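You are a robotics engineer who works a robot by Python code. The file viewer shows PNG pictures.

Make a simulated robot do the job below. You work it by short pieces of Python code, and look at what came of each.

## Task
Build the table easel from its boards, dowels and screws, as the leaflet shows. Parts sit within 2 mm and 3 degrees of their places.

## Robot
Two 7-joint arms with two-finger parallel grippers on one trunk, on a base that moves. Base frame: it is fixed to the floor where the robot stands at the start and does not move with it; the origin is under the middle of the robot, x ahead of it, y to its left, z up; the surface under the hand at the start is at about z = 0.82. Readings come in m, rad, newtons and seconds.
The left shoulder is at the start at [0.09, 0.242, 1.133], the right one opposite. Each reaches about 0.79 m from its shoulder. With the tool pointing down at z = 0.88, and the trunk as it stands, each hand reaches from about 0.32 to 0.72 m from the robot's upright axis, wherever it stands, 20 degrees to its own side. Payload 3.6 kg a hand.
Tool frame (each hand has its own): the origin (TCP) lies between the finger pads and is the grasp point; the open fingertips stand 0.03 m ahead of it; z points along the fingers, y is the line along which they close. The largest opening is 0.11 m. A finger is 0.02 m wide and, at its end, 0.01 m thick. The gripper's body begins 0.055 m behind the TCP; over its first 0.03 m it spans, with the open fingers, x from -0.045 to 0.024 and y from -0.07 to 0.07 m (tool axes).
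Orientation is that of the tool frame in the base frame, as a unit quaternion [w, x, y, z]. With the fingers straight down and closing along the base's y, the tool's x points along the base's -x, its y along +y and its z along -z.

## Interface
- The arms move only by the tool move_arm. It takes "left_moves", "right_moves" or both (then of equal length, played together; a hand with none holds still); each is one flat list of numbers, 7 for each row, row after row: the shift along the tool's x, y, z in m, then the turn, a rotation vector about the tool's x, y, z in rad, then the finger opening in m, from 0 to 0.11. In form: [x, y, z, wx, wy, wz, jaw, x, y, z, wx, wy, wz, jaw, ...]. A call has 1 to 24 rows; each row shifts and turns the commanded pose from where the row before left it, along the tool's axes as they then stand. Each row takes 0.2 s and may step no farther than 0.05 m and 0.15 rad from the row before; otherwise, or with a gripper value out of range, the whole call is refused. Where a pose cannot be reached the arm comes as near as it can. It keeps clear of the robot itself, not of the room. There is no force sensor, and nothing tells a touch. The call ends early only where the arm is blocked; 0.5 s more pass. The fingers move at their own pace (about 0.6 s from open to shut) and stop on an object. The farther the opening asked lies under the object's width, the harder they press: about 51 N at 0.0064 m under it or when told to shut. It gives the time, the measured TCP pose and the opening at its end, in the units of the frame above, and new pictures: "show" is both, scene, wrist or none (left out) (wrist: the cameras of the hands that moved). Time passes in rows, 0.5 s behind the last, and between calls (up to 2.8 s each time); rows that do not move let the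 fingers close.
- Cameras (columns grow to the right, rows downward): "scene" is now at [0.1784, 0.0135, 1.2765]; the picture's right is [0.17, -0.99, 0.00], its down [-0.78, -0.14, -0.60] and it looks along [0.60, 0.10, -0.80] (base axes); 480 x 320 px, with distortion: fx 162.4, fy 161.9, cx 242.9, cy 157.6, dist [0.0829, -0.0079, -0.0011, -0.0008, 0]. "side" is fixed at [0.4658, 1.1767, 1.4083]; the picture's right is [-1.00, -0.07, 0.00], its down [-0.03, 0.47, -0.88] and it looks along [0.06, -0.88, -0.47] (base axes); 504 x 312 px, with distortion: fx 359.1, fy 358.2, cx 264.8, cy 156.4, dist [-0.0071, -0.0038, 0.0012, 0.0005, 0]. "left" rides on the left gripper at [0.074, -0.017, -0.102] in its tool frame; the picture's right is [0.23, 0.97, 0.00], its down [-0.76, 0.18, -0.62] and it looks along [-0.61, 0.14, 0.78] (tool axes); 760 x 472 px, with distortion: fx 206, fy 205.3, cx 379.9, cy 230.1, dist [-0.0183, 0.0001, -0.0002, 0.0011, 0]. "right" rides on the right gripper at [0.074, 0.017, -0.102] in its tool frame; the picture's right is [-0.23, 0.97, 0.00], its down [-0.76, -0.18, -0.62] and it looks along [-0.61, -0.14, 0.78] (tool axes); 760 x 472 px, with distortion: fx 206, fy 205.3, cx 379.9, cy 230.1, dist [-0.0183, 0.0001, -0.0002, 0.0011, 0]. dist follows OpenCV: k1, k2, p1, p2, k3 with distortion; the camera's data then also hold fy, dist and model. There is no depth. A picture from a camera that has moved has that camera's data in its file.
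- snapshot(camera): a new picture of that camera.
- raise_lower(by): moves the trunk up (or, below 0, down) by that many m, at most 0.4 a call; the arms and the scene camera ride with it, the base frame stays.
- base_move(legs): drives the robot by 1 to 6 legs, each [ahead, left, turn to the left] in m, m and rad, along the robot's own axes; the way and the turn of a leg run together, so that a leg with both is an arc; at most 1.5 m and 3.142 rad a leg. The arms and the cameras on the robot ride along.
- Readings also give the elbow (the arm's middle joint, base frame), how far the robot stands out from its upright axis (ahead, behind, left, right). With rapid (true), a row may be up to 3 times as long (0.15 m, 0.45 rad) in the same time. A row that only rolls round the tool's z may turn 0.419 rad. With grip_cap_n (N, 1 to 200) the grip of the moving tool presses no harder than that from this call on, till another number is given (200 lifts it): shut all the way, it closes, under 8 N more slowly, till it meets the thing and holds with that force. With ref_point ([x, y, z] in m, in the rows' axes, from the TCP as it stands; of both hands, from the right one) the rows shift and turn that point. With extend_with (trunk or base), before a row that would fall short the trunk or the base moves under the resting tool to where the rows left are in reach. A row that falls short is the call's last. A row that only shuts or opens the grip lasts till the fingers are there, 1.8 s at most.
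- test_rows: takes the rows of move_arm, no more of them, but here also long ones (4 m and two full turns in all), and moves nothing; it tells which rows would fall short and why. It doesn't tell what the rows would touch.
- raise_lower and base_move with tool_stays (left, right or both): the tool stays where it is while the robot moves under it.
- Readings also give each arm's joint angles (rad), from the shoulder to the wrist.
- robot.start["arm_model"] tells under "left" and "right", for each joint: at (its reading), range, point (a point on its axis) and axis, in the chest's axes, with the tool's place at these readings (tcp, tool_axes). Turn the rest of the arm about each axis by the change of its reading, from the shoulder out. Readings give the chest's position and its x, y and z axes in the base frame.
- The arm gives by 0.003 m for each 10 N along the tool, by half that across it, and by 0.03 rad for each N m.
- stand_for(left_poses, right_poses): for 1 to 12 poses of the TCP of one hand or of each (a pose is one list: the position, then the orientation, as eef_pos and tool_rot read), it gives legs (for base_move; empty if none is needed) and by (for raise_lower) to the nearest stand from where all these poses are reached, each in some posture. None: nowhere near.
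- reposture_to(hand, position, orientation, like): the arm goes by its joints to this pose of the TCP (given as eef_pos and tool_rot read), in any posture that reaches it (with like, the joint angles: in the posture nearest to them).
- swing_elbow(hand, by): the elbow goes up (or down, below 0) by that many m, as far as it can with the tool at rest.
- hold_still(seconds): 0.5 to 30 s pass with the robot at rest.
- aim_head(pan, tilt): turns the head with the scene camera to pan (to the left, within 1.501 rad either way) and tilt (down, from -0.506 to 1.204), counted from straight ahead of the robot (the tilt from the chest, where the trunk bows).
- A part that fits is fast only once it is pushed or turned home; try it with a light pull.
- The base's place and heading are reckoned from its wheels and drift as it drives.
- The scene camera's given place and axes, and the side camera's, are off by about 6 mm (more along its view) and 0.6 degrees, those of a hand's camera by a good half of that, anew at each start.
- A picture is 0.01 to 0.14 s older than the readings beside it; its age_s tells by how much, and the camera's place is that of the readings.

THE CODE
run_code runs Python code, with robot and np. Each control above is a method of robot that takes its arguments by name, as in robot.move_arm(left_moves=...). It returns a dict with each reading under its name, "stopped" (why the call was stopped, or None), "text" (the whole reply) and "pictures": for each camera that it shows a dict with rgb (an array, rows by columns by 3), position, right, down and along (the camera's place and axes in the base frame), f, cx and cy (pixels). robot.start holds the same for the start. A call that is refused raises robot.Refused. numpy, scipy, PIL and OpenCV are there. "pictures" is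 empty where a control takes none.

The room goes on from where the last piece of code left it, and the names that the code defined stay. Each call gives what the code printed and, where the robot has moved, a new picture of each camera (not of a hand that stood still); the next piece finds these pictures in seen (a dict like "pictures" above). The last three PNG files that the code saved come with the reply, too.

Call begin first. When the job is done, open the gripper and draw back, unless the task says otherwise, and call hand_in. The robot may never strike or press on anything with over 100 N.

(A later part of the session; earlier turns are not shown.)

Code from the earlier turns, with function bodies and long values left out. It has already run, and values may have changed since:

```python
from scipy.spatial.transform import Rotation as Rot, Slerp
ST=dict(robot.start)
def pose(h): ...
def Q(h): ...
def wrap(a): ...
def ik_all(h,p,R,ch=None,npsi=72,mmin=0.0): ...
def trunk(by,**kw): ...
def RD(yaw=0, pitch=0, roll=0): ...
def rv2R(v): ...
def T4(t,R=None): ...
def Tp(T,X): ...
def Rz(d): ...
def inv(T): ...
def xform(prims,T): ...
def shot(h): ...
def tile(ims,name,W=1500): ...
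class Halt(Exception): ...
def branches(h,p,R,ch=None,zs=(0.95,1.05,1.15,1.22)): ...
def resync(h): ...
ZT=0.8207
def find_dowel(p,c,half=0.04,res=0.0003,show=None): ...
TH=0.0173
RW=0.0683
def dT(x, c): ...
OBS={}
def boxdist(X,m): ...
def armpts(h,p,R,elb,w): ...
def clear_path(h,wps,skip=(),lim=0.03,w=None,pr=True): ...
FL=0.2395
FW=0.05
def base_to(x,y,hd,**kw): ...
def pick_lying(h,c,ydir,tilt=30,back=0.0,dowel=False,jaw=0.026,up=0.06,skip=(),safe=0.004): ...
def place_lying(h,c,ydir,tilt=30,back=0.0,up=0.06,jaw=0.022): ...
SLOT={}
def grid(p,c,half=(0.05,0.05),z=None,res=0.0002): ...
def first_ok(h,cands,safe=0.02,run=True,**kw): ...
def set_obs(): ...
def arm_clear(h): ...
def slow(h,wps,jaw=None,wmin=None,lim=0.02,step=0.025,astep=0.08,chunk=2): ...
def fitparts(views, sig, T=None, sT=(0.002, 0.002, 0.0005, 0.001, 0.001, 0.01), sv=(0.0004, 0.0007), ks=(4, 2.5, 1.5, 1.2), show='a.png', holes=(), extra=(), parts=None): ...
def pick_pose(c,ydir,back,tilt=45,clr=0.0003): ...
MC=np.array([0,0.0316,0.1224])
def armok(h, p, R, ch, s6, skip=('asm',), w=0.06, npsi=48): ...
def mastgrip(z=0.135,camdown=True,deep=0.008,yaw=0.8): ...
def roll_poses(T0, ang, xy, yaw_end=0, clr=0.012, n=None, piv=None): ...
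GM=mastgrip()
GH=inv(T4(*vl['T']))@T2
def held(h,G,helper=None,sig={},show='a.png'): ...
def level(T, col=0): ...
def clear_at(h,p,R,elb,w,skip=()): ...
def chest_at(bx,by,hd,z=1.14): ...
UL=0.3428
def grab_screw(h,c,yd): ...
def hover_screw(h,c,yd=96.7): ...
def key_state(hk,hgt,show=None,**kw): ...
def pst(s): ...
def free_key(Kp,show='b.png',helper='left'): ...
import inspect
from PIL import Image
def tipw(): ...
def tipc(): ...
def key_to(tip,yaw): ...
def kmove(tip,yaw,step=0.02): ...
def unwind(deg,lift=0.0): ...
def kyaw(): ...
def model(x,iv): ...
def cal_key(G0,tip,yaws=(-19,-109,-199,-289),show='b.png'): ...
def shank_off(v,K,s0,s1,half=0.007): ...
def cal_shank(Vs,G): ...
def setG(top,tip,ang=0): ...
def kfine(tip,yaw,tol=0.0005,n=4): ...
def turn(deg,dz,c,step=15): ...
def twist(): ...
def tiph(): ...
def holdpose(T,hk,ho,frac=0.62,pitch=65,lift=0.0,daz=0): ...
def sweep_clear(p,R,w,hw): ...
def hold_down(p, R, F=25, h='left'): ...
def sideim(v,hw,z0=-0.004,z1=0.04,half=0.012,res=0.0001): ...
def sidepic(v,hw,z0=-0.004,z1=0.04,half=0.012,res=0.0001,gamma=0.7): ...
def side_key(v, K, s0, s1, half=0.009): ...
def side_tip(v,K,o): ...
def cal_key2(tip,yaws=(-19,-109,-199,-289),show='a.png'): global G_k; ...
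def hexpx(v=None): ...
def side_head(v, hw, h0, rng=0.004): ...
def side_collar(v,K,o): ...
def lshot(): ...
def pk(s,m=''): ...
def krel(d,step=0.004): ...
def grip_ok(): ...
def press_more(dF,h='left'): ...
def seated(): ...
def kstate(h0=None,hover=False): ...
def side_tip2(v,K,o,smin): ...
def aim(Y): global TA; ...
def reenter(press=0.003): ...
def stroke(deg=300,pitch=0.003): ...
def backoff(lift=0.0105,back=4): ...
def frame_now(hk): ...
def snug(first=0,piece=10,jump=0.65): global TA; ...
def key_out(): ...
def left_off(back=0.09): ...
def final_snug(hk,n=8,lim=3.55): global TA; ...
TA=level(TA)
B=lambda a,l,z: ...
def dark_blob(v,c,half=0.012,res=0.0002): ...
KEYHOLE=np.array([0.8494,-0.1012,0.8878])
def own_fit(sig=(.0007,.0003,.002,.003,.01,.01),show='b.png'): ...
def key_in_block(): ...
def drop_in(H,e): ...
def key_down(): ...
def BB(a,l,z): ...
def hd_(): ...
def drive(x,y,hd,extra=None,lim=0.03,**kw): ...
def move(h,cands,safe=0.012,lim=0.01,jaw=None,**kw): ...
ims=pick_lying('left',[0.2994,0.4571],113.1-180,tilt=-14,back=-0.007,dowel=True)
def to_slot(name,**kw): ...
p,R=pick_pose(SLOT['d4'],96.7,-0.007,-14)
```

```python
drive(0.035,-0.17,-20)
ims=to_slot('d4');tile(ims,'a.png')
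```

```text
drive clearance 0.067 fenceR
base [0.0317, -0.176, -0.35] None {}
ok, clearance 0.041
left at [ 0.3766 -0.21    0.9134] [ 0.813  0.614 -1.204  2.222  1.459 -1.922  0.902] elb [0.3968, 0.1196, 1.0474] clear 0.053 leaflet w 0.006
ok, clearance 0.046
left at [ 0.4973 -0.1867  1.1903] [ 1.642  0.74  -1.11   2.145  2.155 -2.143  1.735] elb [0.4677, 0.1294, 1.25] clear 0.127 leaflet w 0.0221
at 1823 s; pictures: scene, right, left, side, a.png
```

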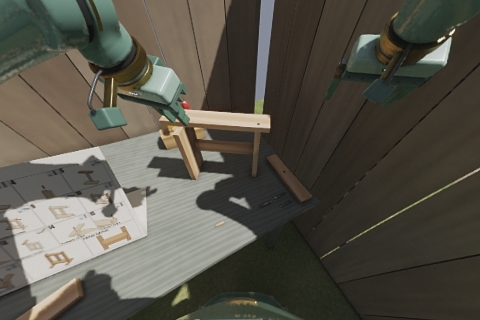

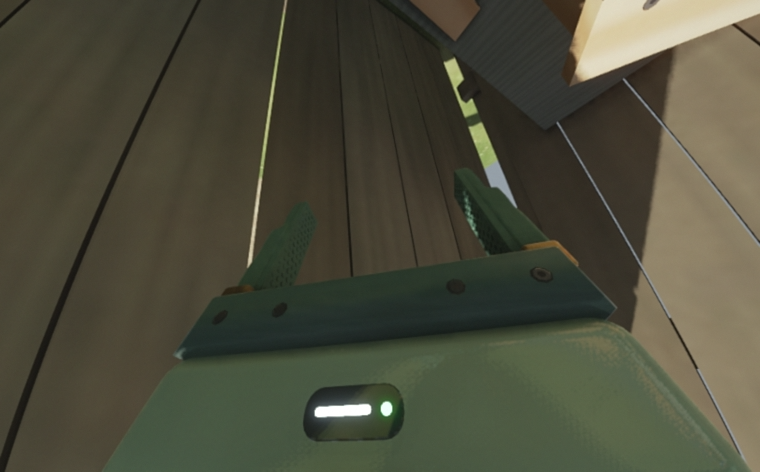

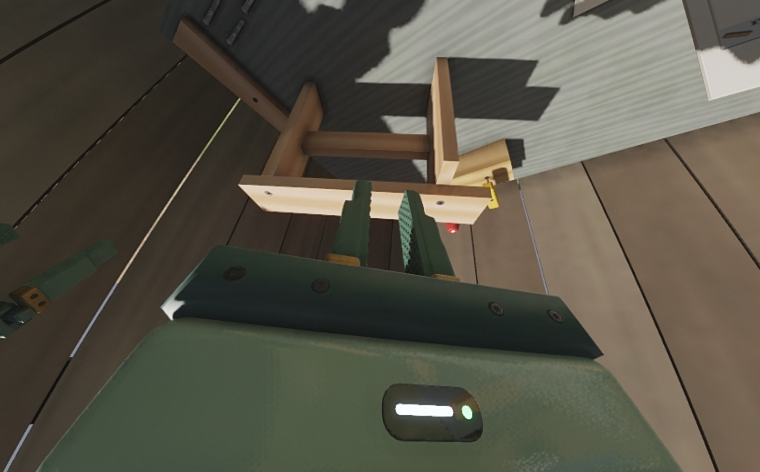

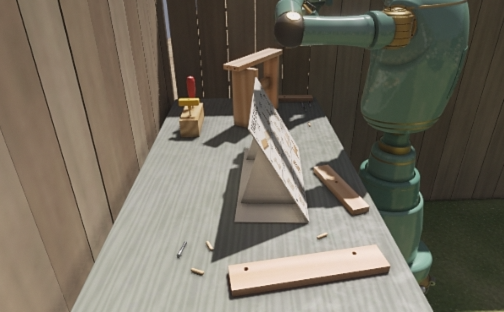

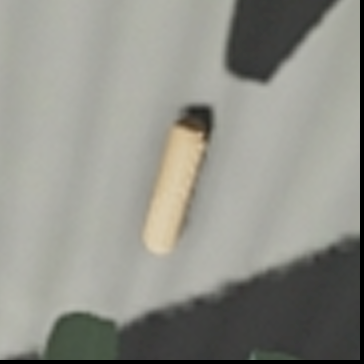

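```python
drive(0.035,0.05,10)
p,R=pick_pose([0.3651,0.4857],216.3,-0.007,-14)
move('left',[[([0.40,0.42,1.19],RD(20,20)),([0.34,0.48,1.08],R),(p+[-0.01,0,0.08],R)]])
v=shot('left');f=find_dowel(v,[0.3651,0.4857]);print(f)
ims=pick_lying('left',f[0],f[1]+180,tilt=-14,back=-0.007,dowel=True);tile(ims,'a.png')
move('left',[[([0.34,0.48,1.08],R),([0.40,0.42,1.19],RD(20,20)),(BB(0.44,0.15,1.19),RD(hd_()-20,25))]])
drive(0.035,-0.17,-20)
ims+=to_slot('d3');tile(ims,'a.png')
```

```text
drive clearance 0.066 fenceR
base [0.0427, 0.0599, 0.169] None {}
ok, clearance 0.066
left at [0.3521 0.4832 0.9294] [ 1.094  1.349 -1.426  2.196  1.407 -1.503  1.859] elb [0.0861, 0.6189, 1.1973] clear 0.163 leaflet w 0.0221
(array([0.3716, 0.4831]), np.float64(36.83955747103607), 29.5, 208)
  near {'leaflet': (0.018, 'hand', [0.37, 0.48, 0.87])}
  dowel (array([0.3716, 0.4856]), np.float64(38.97307626872998), 25.8, 168)
  picked, width 0.0061 0.0061
ok, clearance 0.061
left at [0.4511 0.2805 1.1884] [ 1.634  0.754 -1.124  2.154  2.129 -2.115  1.716] elb [0.2672, 0.5393, 1.252] clear 0.267 leaflet w 0.0061
  drive clearance 0.075 fenceR
base [0.0313, -0.1728, -0.351] None {}
ok, clearance 0.043
left at [ 0.344  -0.2133  0.9103] [ 0.831  0.585 -1.307  2.264  1.405 -1.911  1.005] elb [0.3922, 0.1138, 1.0469] clear 0.058 leaflet w 0.0061
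ok, clearance 0.044
left at [ 0.4963 -0.185   1.1901] [ 1.644  0.742 -1.127  2.152  2.136 -2.119  1.719] elb [0.4629, 0.1348, 1.2545] clear 0.134 leaflet w 0.0219
at 1857 s; pictures: scene, side, a.png
```

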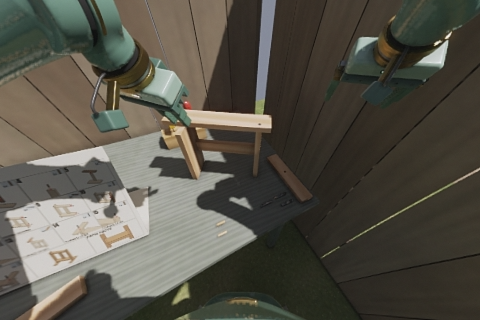

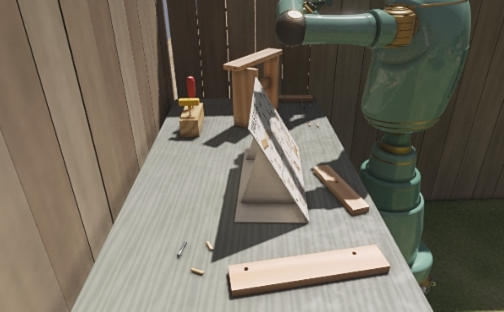

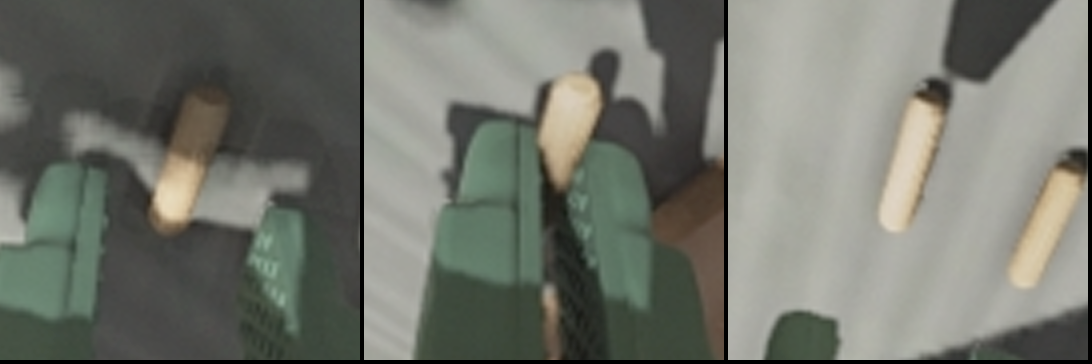

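```python
drive(0.035,0.33,-25)
move('left',[[([0.56,0.52,1.19],RD(-20,20)),([0.65,0.58,1.0],RD(0,5))]])
v=shot('left');Image.fromarray(grid(v,[0.66,0.57],half=(0.08,0.08),res=0.0002)).save('a.png');print(find_dowel(v,[0.635,0.54]),find_dowel(v,[0.64,0.62]))
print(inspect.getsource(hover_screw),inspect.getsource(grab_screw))
```

```text
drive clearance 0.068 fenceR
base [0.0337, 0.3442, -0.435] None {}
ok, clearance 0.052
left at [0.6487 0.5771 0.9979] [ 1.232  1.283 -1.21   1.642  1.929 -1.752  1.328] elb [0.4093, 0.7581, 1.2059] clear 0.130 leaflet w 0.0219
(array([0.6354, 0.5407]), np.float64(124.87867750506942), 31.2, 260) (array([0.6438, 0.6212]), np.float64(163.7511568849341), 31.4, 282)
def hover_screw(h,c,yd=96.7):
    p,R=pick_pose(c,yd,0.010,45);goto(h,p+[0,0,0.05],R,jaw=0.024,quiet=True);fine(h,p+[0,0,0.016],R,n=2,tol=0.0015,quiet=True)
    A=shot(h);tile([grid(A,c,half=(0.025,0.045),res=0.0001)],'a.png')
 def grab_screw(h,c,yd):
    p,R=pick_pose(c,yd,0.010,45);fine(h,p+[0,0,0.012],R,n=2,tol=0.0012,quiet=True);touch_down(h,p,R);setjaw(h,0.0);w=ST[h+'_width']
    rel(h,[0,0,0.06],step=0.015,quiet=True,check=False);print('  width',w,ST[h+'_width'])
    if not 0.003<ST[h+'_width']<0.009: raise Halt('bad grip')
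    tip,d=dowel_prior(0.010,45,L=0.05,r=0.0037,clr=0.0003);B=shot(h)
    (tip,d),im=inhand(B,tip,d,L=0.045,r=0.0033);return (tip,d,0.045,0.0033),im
at 1867 s; pictures: scene, right, left, side, a.png
```

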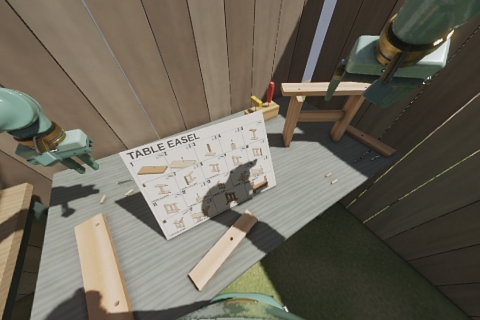

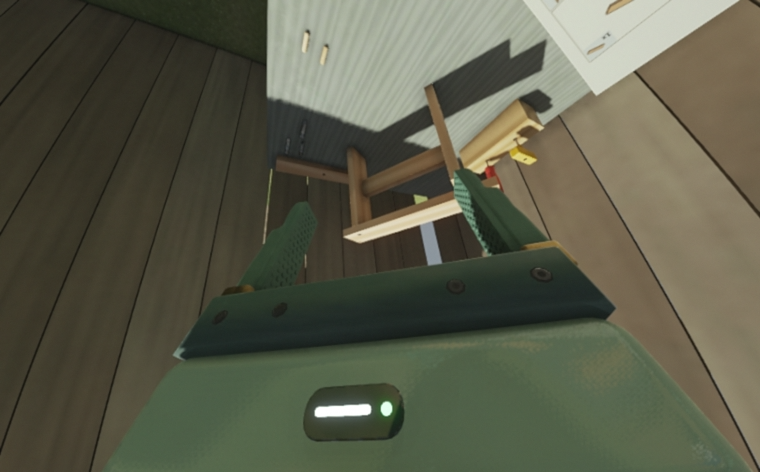

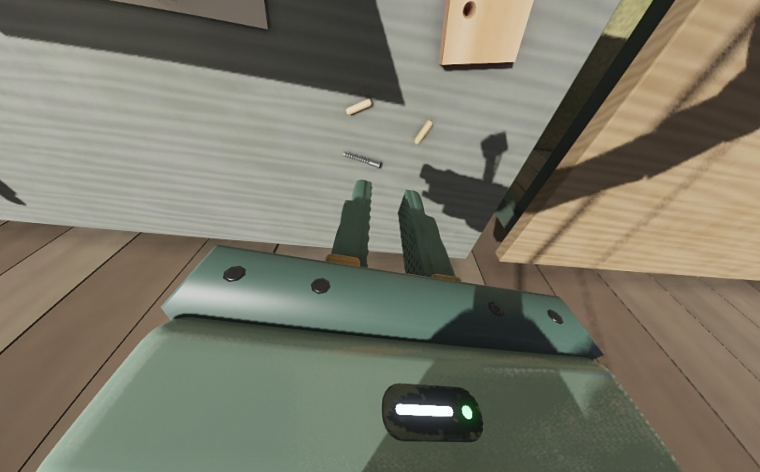

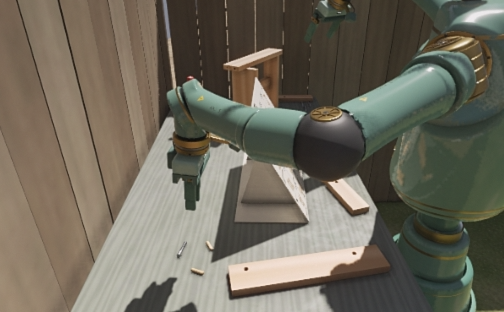

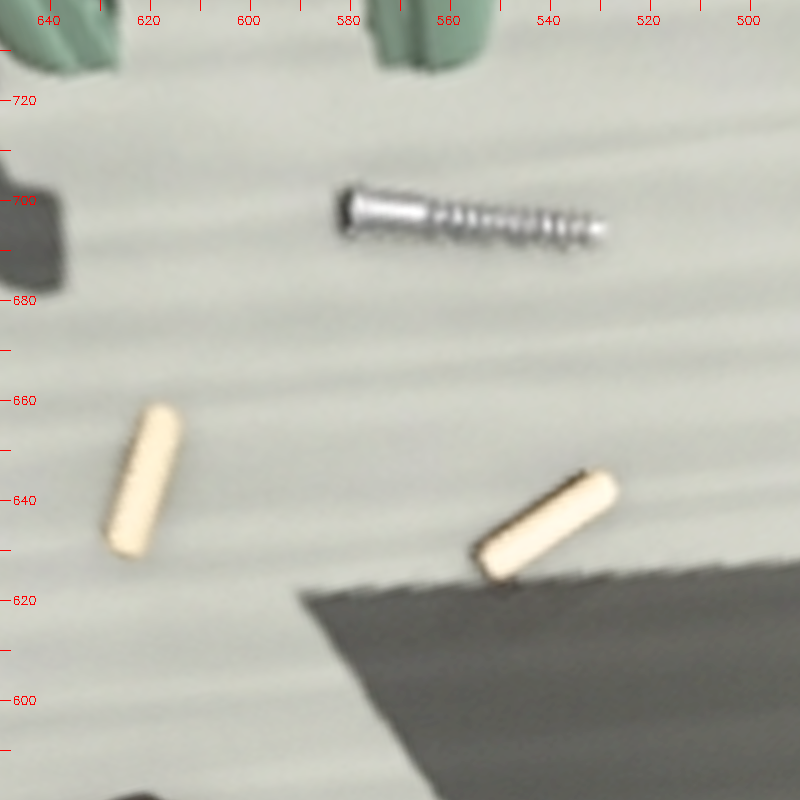

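```python
def back_up():
    move('left',[[([0.66,0.58,1.05],RD(-10,14)),([0.56,0.52,1.19],RD(-20,20)),(BB(0.44,0.15,1.19),RD(hd_()-20,25))]])
ims=pick_lying('left',[0.6438,0.6212],163.75,tilt=-14,back=-0.007,dowel=True);tile(ims,'a.png')
back_up();drive(0.035,-0.17,-20);ims+=to_slot('d6');tile(ims,'a.png')
drive(0.035,0.33,-25)
move('left',[[([0.56,0.52,1.19],RD(-20,20)),([0.65,0.57,1.0],RD(-30,10))]])
v=shot('left');f=find_dowel(v,[0.635,0.54]);print(f)
```

```text
dowel (array([0.6448, 0.6219]), np.float64(164.41456474473335), 33.6, 126)
  picked, width 0.0062 0.0062
ok, clearance 0.065
left at [0.4967 0.2937 1.1928] [ 1.637  0.754 -1.11   2.152  2.149 -2.133  1.724] elb [0.4927, 0.6106, 1.2512] clear 0.173 leaflet w 0.0062
  drive clearance 0.069 fenceR
base [0.0455, -0.1922, -0.34] None {}
ok, clearance 0.061
left at [ 0.375  -0.1637  0.9146] [ 0.719  0.82  -1.164  2.37   1.421 -1.833  0.817] elb [0.3845, 0.1667, 1.0668] clear 0.066 leaflet w 0.0062
ok, clearance 0.062
left at [ 0.5083 -0.1995  1.1881] [ 1.628  0.749 -1.107  2.145  2.149 -2.138  1.724] elb [0.4724, 0.116, 1.2468] clear 0.123 leaflet w 0.0219
  drive clearance 0.048 fenceR
base [0.0298, 0.343, -0.429] None {}
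ok, clearance 0.055
left at [0.65   0.5694 0.9988] [ 1.145  1.314 -1.124  1.688  1.873 -1.616  0.742] elb [0.3956, 0.7646, 1.2069] clear 0.131 leaflet w 0.0219
(array([0.6423, 0.5431]), np.float64(125.16624681078599), 31.6, 262)
at 1903 s; pictures: scene, right, left, side, a.png
```

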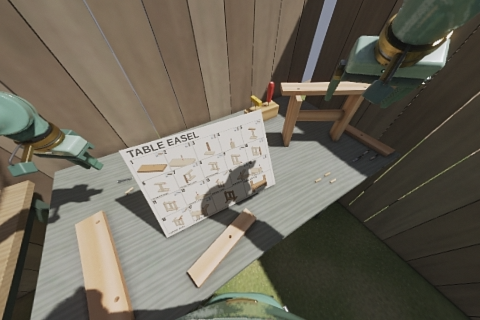

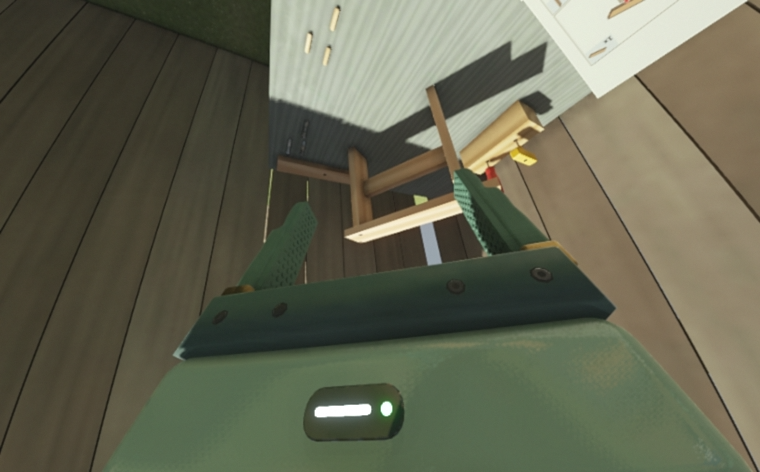

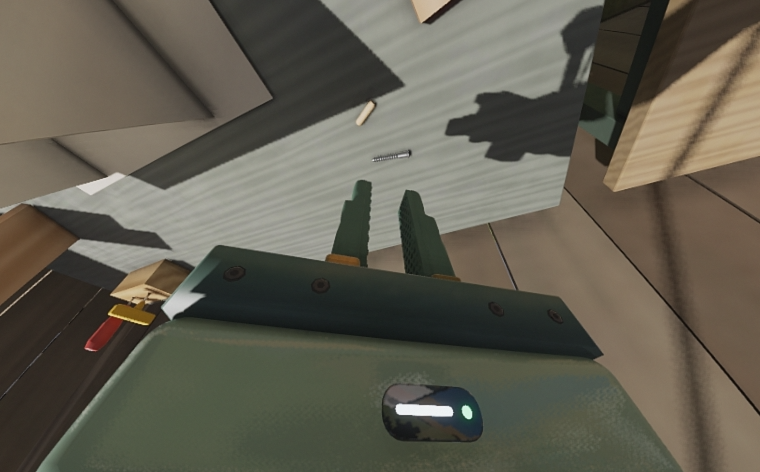

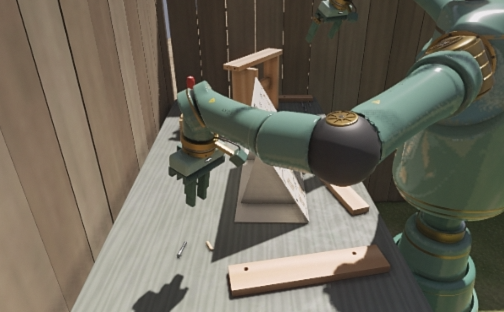

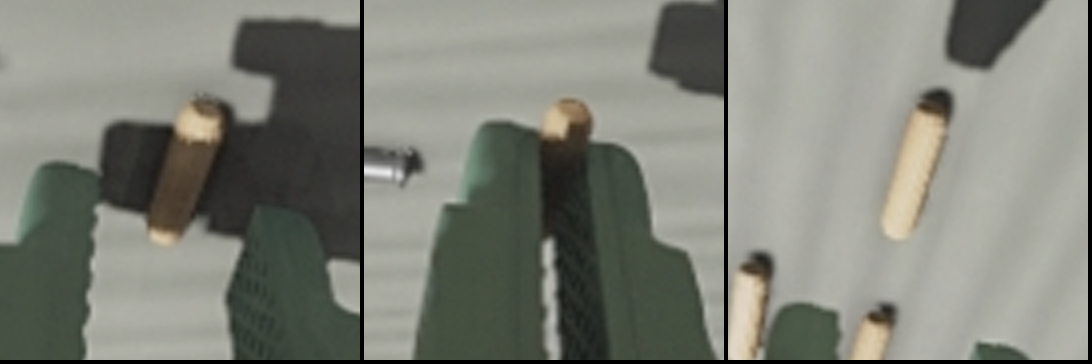

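```python
ims=pick_lying('left',f[0],f[1],tilt=-14,back=-0.007,dowel=True);tile(ims,'a.png')
back_up();drive(0.035,-0.16,-20)
c=SLOT['d5'];p,R=pick_pose(c,96.7,-0.007,-14)
move('left',[[([0.43,-0.15,1.12],RD(-60,18)),(p+[0,0,0.06],R)]]);v=shot('left');ds={k:find_dowel(v,SLOT[k],half=0.022) for k in('d3','d4','d6')};print(ds)
off=np.mean([ds[k][0]-SLOT[k][:2] for k in ds if ds[k]],0);print(off);c=c+np.r_[off,0]
ims+=place_lying('left',c,96.7,tilt=-14,back=-0.007);tile(ims,'a.png')
move('left',[[([0.43,-0.15,1.10],RD(-60,18)),(BB(0.44,0.15,1.19),RD(hd_()-20,25))]])
drive(0.035,0.33,-25)
move('left',[[([0.56,0.54,1.19],RD(20,20)),([0.69,0.57,1.10],RD(70,14)),([0.70,0.56,0.96],RD(85,14))]])
v=shot('left');Image.fromarray(grid(v,[0.70,0.555],half=(0.04,0.05),res=0.0001)).save('b.png')
```

```text
dowel (array([0.6433, 0.5405]), np.float64(120.4481800076448), 30.2, 134)
  picked, width 0.0061 0.0061
ok, clearance 0.063
left at [0.4918 0.2955 1.1875] [ 1.625  0.757 -1.103  2.175  2.149 -2.14   1.74 ] elb [0.4885, 0.613, 1.2502] clear 0.174 leaflet w 0.0061
  drive clearance 0.078 fenceR
base [0.0302, -0.1823, -0.342] None {}
ok, clearance 0.062
left at [ 0.3369 -0.1696  0.9122] [ 0.721  0.763 -1.23   2.417  1.384 -1.899  0.946] elb [0.372, 0.157, 1.054] clear 0.076 leaflet w 0.0061
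{'d3': (array([ 0.3533, -0.2005]), np.float64(151.4603255677891), 11.4, 65), 'd4': (array([ 0.3862, -0.2182]), np.float64(102.9586962680088), 29.5, 204), 'd6': (array([ 0.3774, -0.1643]), np.float64(97.02443015549103), 31.0, 259)}
[0.0053 0.0053]
ok, clearance 0.064
left at [ 0.4992 -0.1893  1.1913] [ 1.634  0.764 -1.101  2.149  2.157 -2.133  1.705] elb [0.4585, 0.129, 1.2493] clear 0.132 leaflet w 0.0219
  drive clearance 0.054 fenceR
base [0.0441, 0.3269, -0.43] None {}
ok, clearance 0.066
left at [0.7009 0.5599 0.9606] [ 1.433  1.03  -1.538  1.302  1.883 -1.845  2.803] elb [0.4669, 0.6759, 1.2017] clear 0.103 leaflet w 0.0219
at 1941 s; pictures: scene, right, left, side, a.png, b.png
```

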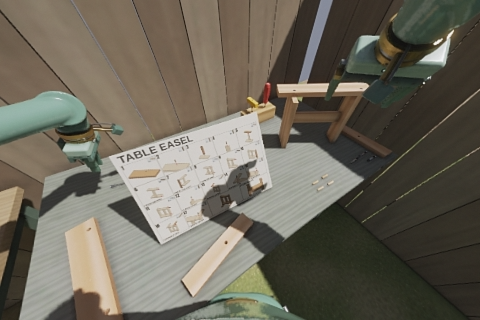

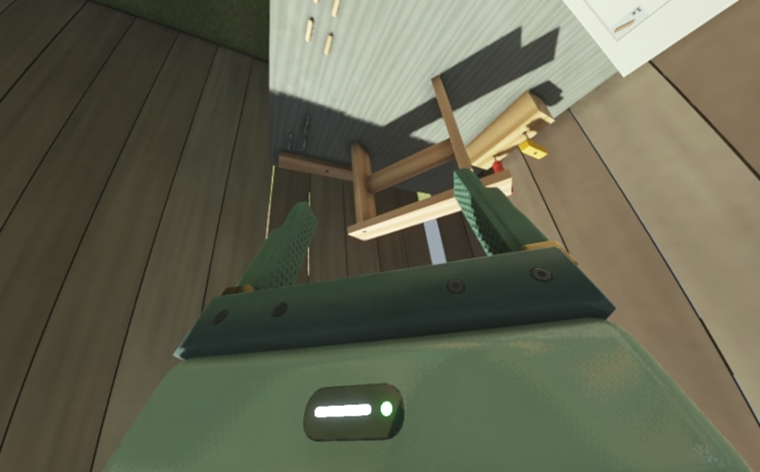

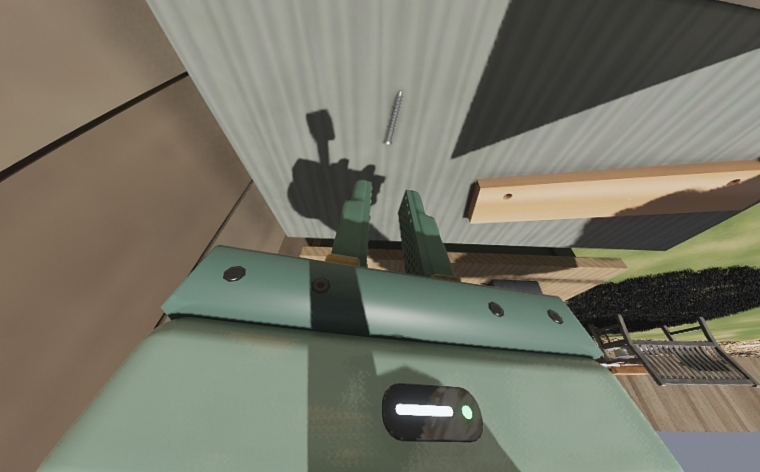

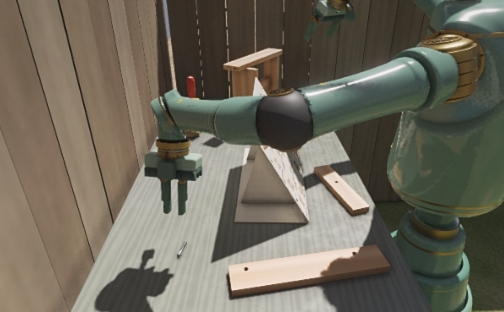

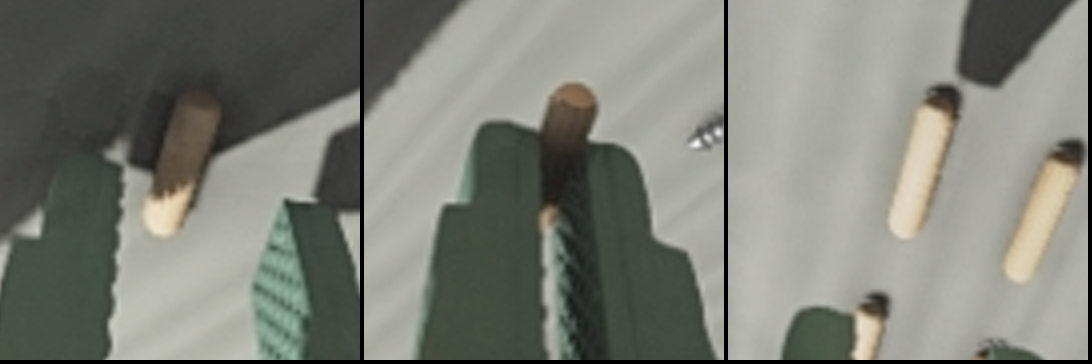

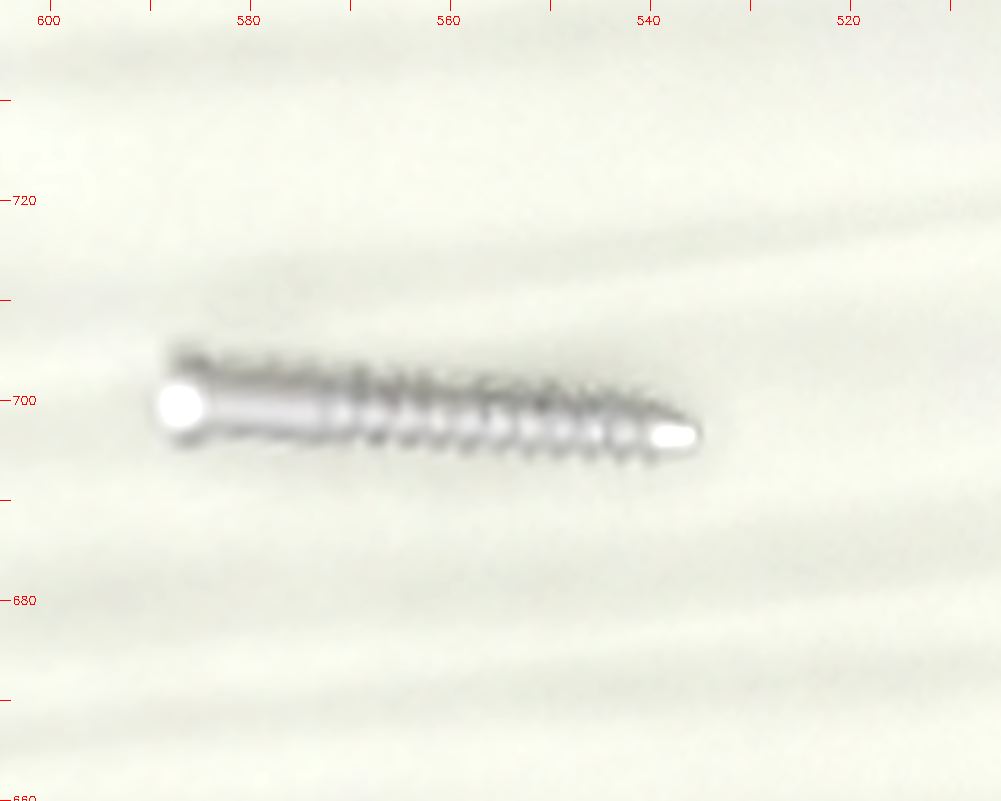

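```python
ims=pick_lying('left',[0.6983,0.5612],-93.8,tilt=-14,back=-0.007,jaw=0.028);tile(ims,'a.png')
move('left',[[([0.69,0.57,1.10],RD(70,14)),([0.56,0.54,1.19],RD(20,20)),(BB(0.44,0.15,1.19),RD(hd_()-20,25))]])
drive(0.035,-0.16,-20);ims+=to_slot('s6');tile(ims,'a.png')
```

```text
picked, width 0.0055 0.0055
ok, clearance 0.065
left at [0.5066 0.275  1.1872] [ 1.609  0.744 -1.107  2.149  2.128 -2.14   1.73 ] elb [0.498, 0.5971, 1.2455] clear 0.159 leaflet w 0.0055
  drive clearance 0.076 leaflet
base [0.0329, -0.1733, -0.368] None {}
ok, clearance 0.042
left at [ 0.3895 -0.3105  0.9116] [ 0.911  0.342 -1.25   1.911  1.44  -1.901  0.892] elb [0.4119, 0.02, 1.0459] clear 0.059 leaflet w 0.0055
ok, clearance 0.035
left at [ 0.4978 -0.1937  1.1928] [ 1.628  0.752 -1.101  2.145  2.164 -2.154  1.731] elb [0.4702, 0.1239, 1.254] clear 0.130 leaflet w 0.0222
at 1971 s; pictures: scene, right, left, side, a.png
```

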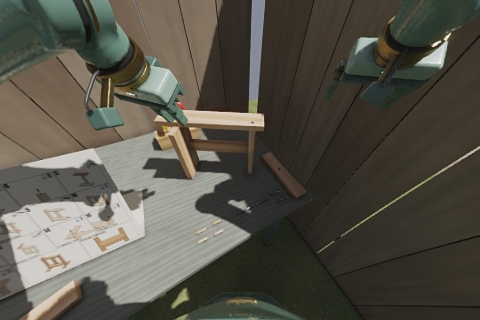

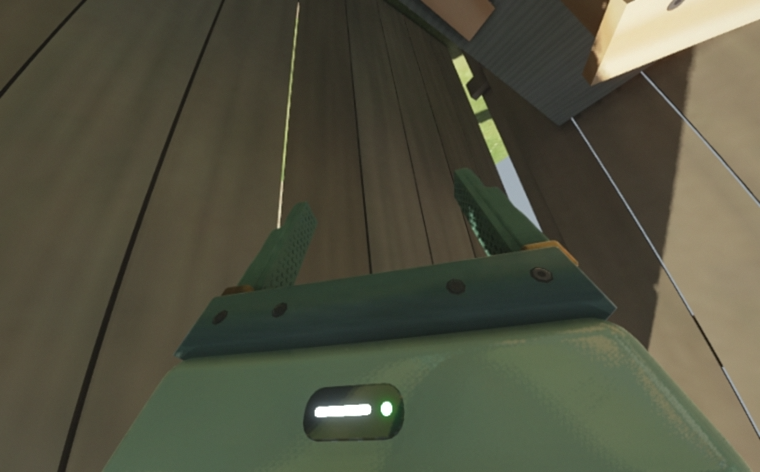

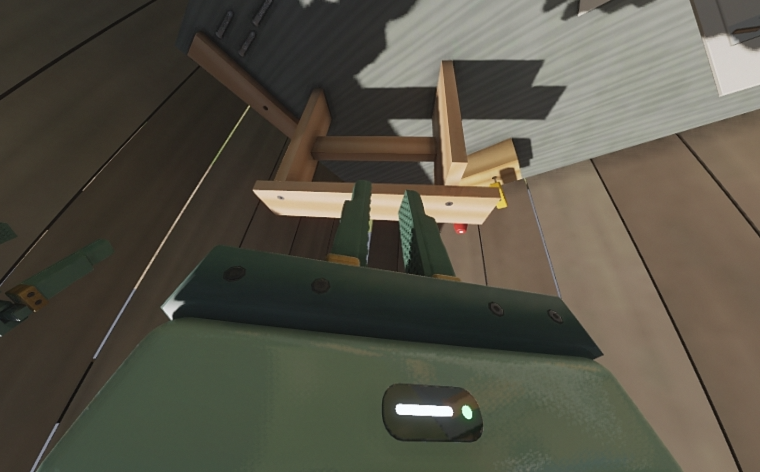

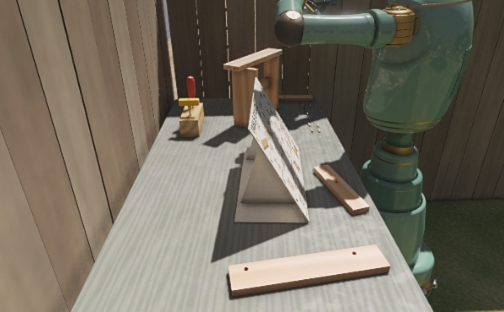

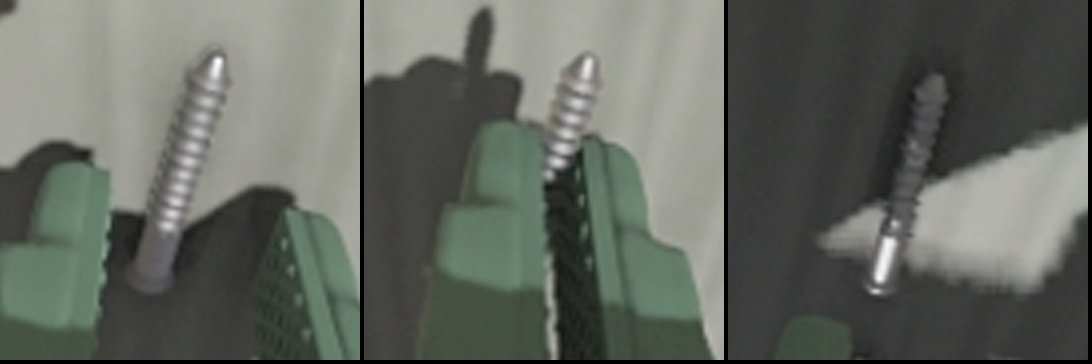

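```python
def reanchor(V=None,show='a.png',sT=(.008,.008,.001,.002,.002,.02),rot=True):
    global TA,KEYHOLE
    V=V or [shot('left'),shot('right')];col=int(np.abs(TA[2,:3]).argmax());T=level(fitparts(V,{},sT=sT,ks=(12,7,4,2.5,1.5,1.2),show=show),col);D=T@inv(TA);a=np.degrees(np.arctan2(D[1,0],D[0,0]));c=Tp(TA,MC);d=(Tp(T,MC)-c)*[1,1,0]
    D=dT(np.r_[d,0,0,np.radians(a)*rot],c);print('  shift',(d*1000).round(1),'turn %.2f'%a)
    for k in OBS: OBS[k]=xform(OBS[k],D)
    for k in SLOT: SLOT[k]=Tp(D,SLOT[k])
    KEYHOLE=Tp(D,KEYHOLE);TA=T;set_obs()
reanchor()
print(GM.round(3),GH.round(3),Tp(TA,MC),np.degrees(np.arctan2(TA[1,1],TA[0,1])));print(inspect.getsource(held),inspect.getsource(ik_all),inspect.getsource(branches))
```

```text
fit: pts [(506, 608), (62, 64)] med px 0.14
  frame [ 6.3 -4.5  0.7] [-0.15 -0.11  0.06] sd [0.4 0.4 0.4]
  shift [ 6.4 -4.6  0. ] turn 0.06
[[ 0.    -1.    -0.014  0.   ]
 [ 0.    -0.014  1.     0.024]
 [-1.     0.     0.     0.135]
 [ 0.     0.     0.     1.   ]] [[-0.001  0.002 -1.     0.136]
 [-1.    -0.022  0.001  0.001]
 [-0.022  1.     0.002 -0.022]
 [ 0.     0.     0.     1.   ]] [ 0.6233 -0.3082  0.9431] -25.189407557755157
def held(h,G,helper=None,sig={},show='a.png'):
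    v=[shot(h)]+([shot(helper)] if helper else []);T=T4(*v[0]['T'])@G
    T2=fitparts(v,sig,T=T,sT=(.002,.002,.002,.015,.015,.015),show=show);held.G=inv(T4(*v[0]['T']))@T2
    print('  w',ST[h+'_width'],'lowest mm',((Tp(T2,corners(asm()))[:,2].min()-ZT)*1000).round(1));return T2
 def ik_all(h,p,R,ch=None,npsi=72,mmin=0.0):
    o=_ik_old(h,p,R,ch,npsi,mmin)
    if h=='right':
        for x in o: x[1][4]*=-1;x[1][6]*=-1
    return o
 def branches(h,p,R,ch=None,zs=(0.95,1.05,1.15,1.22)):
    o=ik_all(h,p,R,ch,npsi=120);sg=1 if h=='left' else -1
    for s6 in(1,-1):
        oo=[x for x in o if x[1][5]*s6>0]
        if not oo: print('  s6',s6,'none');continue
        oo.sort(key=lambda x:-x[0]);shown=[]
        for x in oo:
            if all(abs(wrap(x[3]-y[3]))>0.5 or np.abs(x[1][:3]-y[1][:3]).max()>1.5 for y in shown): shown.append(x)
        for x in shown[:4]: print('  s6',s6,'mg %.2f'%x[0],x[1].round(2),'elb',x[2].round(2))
at 1971 s; pictures: a.png
```

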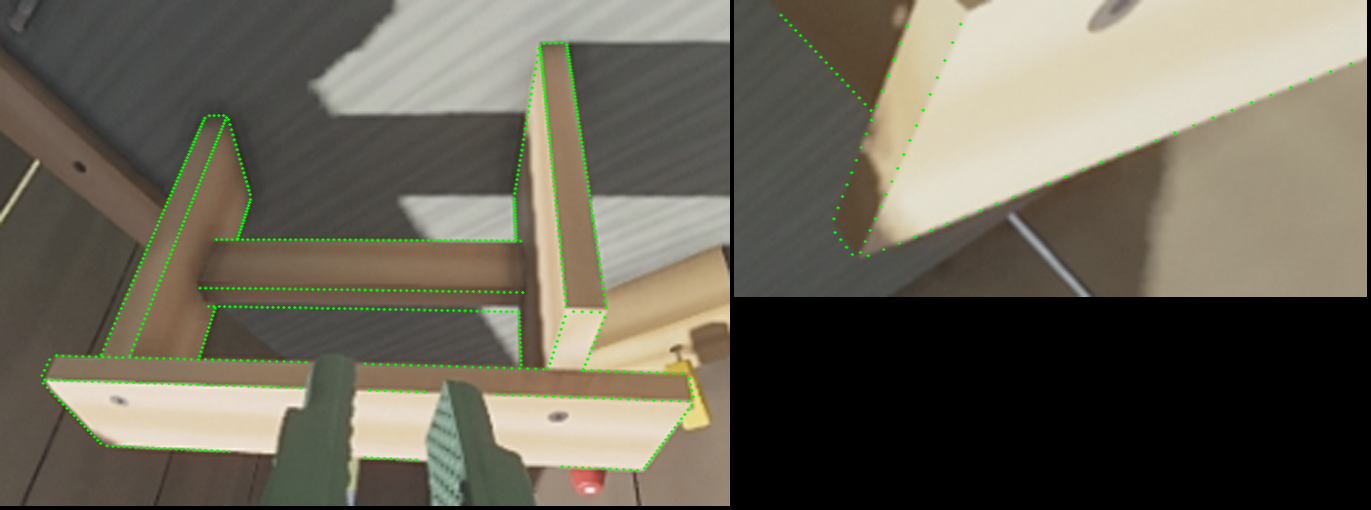

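```python
def track(h,Ps,ch,s6,pr=False):
    q=None;mm=9;cm=9;Qs=[]
    for p,R in Ps:
        o=[x for x in ik_all(h,p,R,ch,npsi=48) if x[1][5]*s6>0]
        if not o: return None
        S=ch[0]+ch[1]@np.array([0.0194,0.2417*(1 if h=='left' else -1),0]);W=p-0.19*R[:,2];t=np.linspace(0,1,6)[:,None]
        def cl(x):
            X=np.vstack([x[2]+t*(W-x[2]),S+t*(x[2]-S)]);return min(np.min([boxdist(X,m) for m in bs if m[0]=='box'])-0.058 for k,bs in OBS.items() if k!='asm')
        b=max(o,key=lambda x:min(x[0],0.6)+6*min(cl(x),0.05)) if q is None else min(o,key=lambda x:np.linalg.norm(x[1]-q)-0.8*min(x[0],0.5))
        if q is not None and np.abs(b[1]-q).max()>1.2: return None
        q=b[1];mm=min(mm,b[0]);cm=min(cm,cl(b));Qs.append(q)
    Qs=np.array(Qs);return round(mm,2),round(cm,3),'min|q6| %.2f'%np.abs(Qs[:,5]).min(),Qs[0].round(1),Qs[-1].round(1)
c0=Tp(TA,MC)
for h,s6,bases in(('right',1,[(0.0,-0.17,-14),(0.03,-0.17,-21),(0.03,-0.12,-5)]),('left',-1,[(0.0,-0.25,-25),(0.03,-0.17,-21),(0.0,-0.3,-5)])):
  for cd in(True,False):
    Gm=mastgrip(z=0.135 if cd else 0.12,camdown=cd,yaw=0.4)
    for ang in(180,-180):
        Ts=roll_poses(TA,ang,c0[:2],yaw_end=8,n=12,clr=0.006);Ps=[((T@Gm)[:3,3],(T@Gm)[:3,:3]) for T in Ts]
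        for b in bases:
            r=track(h,Ps,chest_at(*b,1.14),s6)
            if r: print(h,cd,ang,'mid Ze_z %.0f'%Ts[6][2,2],b,r)
```

```text
right True 180 mid Ze_z -1 (0.0, -0.17, -14) (0.46, np.float64(0.069), 'min|q6| 1.61', array([ 1.2,  0.1, -1.5,  1.4,  2. ,  1.9, -0.6]), array([ 1.1,  0.1, -1.3,  1.5,  2. ,  1.6,  2.5]))
right True 180 mid Ze_z -1 (0.03, -0.17, -21) (0.34, np.float64(0.069), 'min|q6| 1.63', array([ 1.3, -0. , -1.6,  1.4,  2. ,  1.9, -0.5]), array([ 1.1, -0. , -1.4,  1.5,  2. ,  1.6,  2.6]))
right True 180 mid Ze_z -1 (0.03, -0.12, -5) (0.47, np.float64(0.069), 'min|q6| 1.94', array([ 1.3,  0.5, -1.6,  1.8,  1.9,  2.2, -0.6]), array([ 1.2,  0.5, -1.5,  1.9,  2. ,  1.9,  2.5]))
right True -180 mid Ze_z 1 (0.0, -0.17, -14) (0.0, np.float64(0.069), 'min|q6| 1.87', array([ 1.2,  0.1, -1.5,  1.4,  2. ,  1.9, -0.6]), array([ 1.9, -0.1, -2.3,  1.5,  2.8,  1.9, -3. ]))
right True -180 mid Ze_z 1 (0.03, -0.17, -21) (0.04, np.float64(0.069), 'min|q6| 1.85', array([ 1.3, -0. , -1.6,  1.4,  2. ,  1.9, -0.5]), array([ 1.9, -0.3, -2.3,  1.5,  2.8,  1.9, -3. ]))
right True -180 mid Ze_z 1 (0.03, -0.12, -5) (0.04, np.float64(0.069), 'min|q6| 2.11', array([ 1.3,  0.5, -1.6,  1.8,  1.9,  2.2, -0.6]), array([ 2.1,  0.1, -2.5,  1.9,  2.7,  2.1, -2.9]))
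right False -180 mid Ze_z 1 (0.0, -0.17, -14) (0.41, np.float64(0.069), 'min|q6| 1.81', array([ 1.1,  0. , -1.4,  1.4,  1.9,  1.8,  2.6]), array([ 1.6,  0.1, -2. ,  1.5,  2.4,  1.9, -0.2]))
right False -180 mid Ze_z 1 (0.03, -0.17, -21) (0.3, np.float64(0.069), 'min|q6| 1.89', array([ 1.2, -0.1, -1.6,  1.4,  2. ,  1.9,  2.6]), array([ 1.7, -0.1, -2.1,  1.5,  2.5,  1.9, -0.1]))
right False -180 mid Ze_z 1 (0.03, -0.12, -5) (0.5, np.float64(0.054), 'min|q6| 1.90', array([ 1. ,  0.4, -1.2,  1.8,  1.8,  1.9,  2.4]), array([ 1.2,  0.5, -1.5,  1.9,  2. ,  1.9, -0.6]))
left True 180 mid Ze_z -1 (0.0, -0.25, -25) (0.31, np.float64(0.007), 'min|q6| 1.15', array([ 0.6,  0.7, -0.8,  2.1, -0.3, -1.1,  0.1]), array([ 1.1,  0.8, -1.3,  2.1, -0.1, -1.6, -2.6]))
left True 180 mid Ze_z -1 (0.03, -0.17, -21) (0.49, np.float64(-0.018), 'min|q6| 1.23', array([ 0.7,  0.4, -1. ,  1.9, -0.4, -1.2,  0. ]), array([ 1.6,  0.5, -1.9,  1.9,  0.3, -2. , -2.2]))
left True 180 mid Ze_z -1 (0.0, -0.3, -5) (0.53, np.float64(0.06), 'min|q6| 0.97', array([ 1. ,  0.5, -1.2,  1.8, -0.3, -1. ,  0.1]), array([ 1.7,  0.4, -2. ,  1.9,  0.1, -1.5, -2.2]))
left True -180 mid Ze_z 1 (0.0, -0.25, -25) (0.19, np.float64(-0.037), 'min|q6| 0.69', array([ 0.6,  0.7, -0.8,  2.1, -0.3, -1.1,  0.1]), array([ 0.3, -0.2, -0. ,  2.1, -0.1, -0.7,  1.8]))
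left True -180 mid Ze_z 1 (0.03, -0.17, -21) (0.15, np.float64(-0.029), 'min|q6| 0.77', array([ 0.7,  0.4, -1. ,  1.9, -0.4, -1.2,  0. ]), array([ 0.3, -0.2, -0.4,  1.9, -0.6, -0.8,  2.3]))
left True -180 mid Ze_z 1 (0.0, -0.3, -5) (0.1, np.float64(-0.008), 'min|q6| 0.61', array([ 1. ,  0.5, -1.2,  1.8, -0.3, -1. ,  0.1]), array([ 0.4, -0.3, -0.2,  1.9,  0. , -0.6,  1.6]))
left False -180 mid Ze_z 1 (0.0, -0.25, -25) (0.29, np.float64(0.015), 'min|q6| 1.64', array([ 1.7,  0.8, -2.1,  2.1,  0. , -1.7, -2.1]), array([ 1.2,  0.8, -1.5,  2.1,  0. , -1.7,  0.7]))
left False -180 mid Ze_z 1 (0.03, -0.17, -21) (0.48, np.float64(-0.019), 'min|q6| 1.26', array([ 1.5,  0.5, -1.9,  1.9,  0.1, -1.8, -2.2]), array([ 0.6,  0.2, -0.8,  1.9, -0.5, -1.3, -0.2]))
left False -180 mid Ze_z 1 (0.0, -0.3, -5) (0.46, np.float64(-0.005), 'min|q6| 0.79', array([ 1.6,  0.5, -1.9,  1.8, -0.2, -1.3, -2.3]), array([ 0.5,  0.1, -0.6,  1.8, -0.3, -0.8, -0.7]))
at 1971 s; pictures: none, as the robot has not moved
```

```python
move('left',[[([0.50,0.02,1.33],RD(-45,35))],[([0.52,0.0,1.32],RD(-45,30))]])
drive(0.015,-0.17,-14)
trunk(1.14-ST['chest position'][2]);resync('left');resync('right');print(pose('left')[0],ST['left_elbow'],arm_clear('left'),pose('right')[0],Q('right'))
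Gm=mastgrip(z=0.122,camdown=True,yaw=0.4);Tg=TA@Gm;a=Tg[:3,2];print(Tg.round(3))
pre=Tg[:3,3]-a*0.10
wp=first_ok('right',[[([0.42,-0.42,1.08],RD(-40,45)),([0.45,-0.30,1.02],rv2R(0.5*Rot.from_matrix(Tg[:3,:3]@RD(-40,45).T).as_rotvec())@RD(-40,45)),(pre,Tg[:3,:3])]],run=False,safe=0.012,w=0.085)
```

```text
ok, clearance 0.124
left at [0.5002 0.023  1.3336] [ 1.777  1.382 -0.749  2.077  2.665 -2.234  1.192] elb [0.3542, 0.2851, 1.2782] clear 0.221 leaflet w 0.0222
  drive clearance 0.072 fenceR
base [0.0118, -0.1727, -0.248] None {}
chest [0.0803, -0.1882, 1.1423] [-0.254, 0.509] None {}
[0.4532 0.0818 1.2236] [0.2871, 0.3257, 1.1648] (0.19323108546300222, 'leaflet') [ 0.4197 -0.5309  1.1058] [ 2.368  0.932 -1.799  2.173 -2.278  1.925 -2.222]
[[ 0.426 -0.006  0.905  0.616]
 [ 0.905  0.003 -0.426 -0.304]
 [-0.     1.     0.007  0.943]
 [ 0.     0.     0.     1.   ]]
right hand would fall short: row 14, 15, 16, 17 (row 14: joint 2, 5 at its end (1 is at the shoulder); short by 0.011 m and 0.07 r
Traceback (most recent call last):
  File "code273", line 6, in <module>
    wp=first_ok('right',[[([0.42,-0.42,1.08],RD(-40,45)),([0.45,-0.30,1.02],rv2R(0.5*Rot.from_matrix(Tg[:3,:3]@RD(-40,45).T).as_rotvec())@RD(-40,45)),(pre,Tg[:3,:3])]],run=False,safe=0.012,w=0.085)
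  File "code76", line 17, in first_ok
    raise Halt('no way')
Halt: no way
at 1977 s; pictures: scene, right, left, side
```

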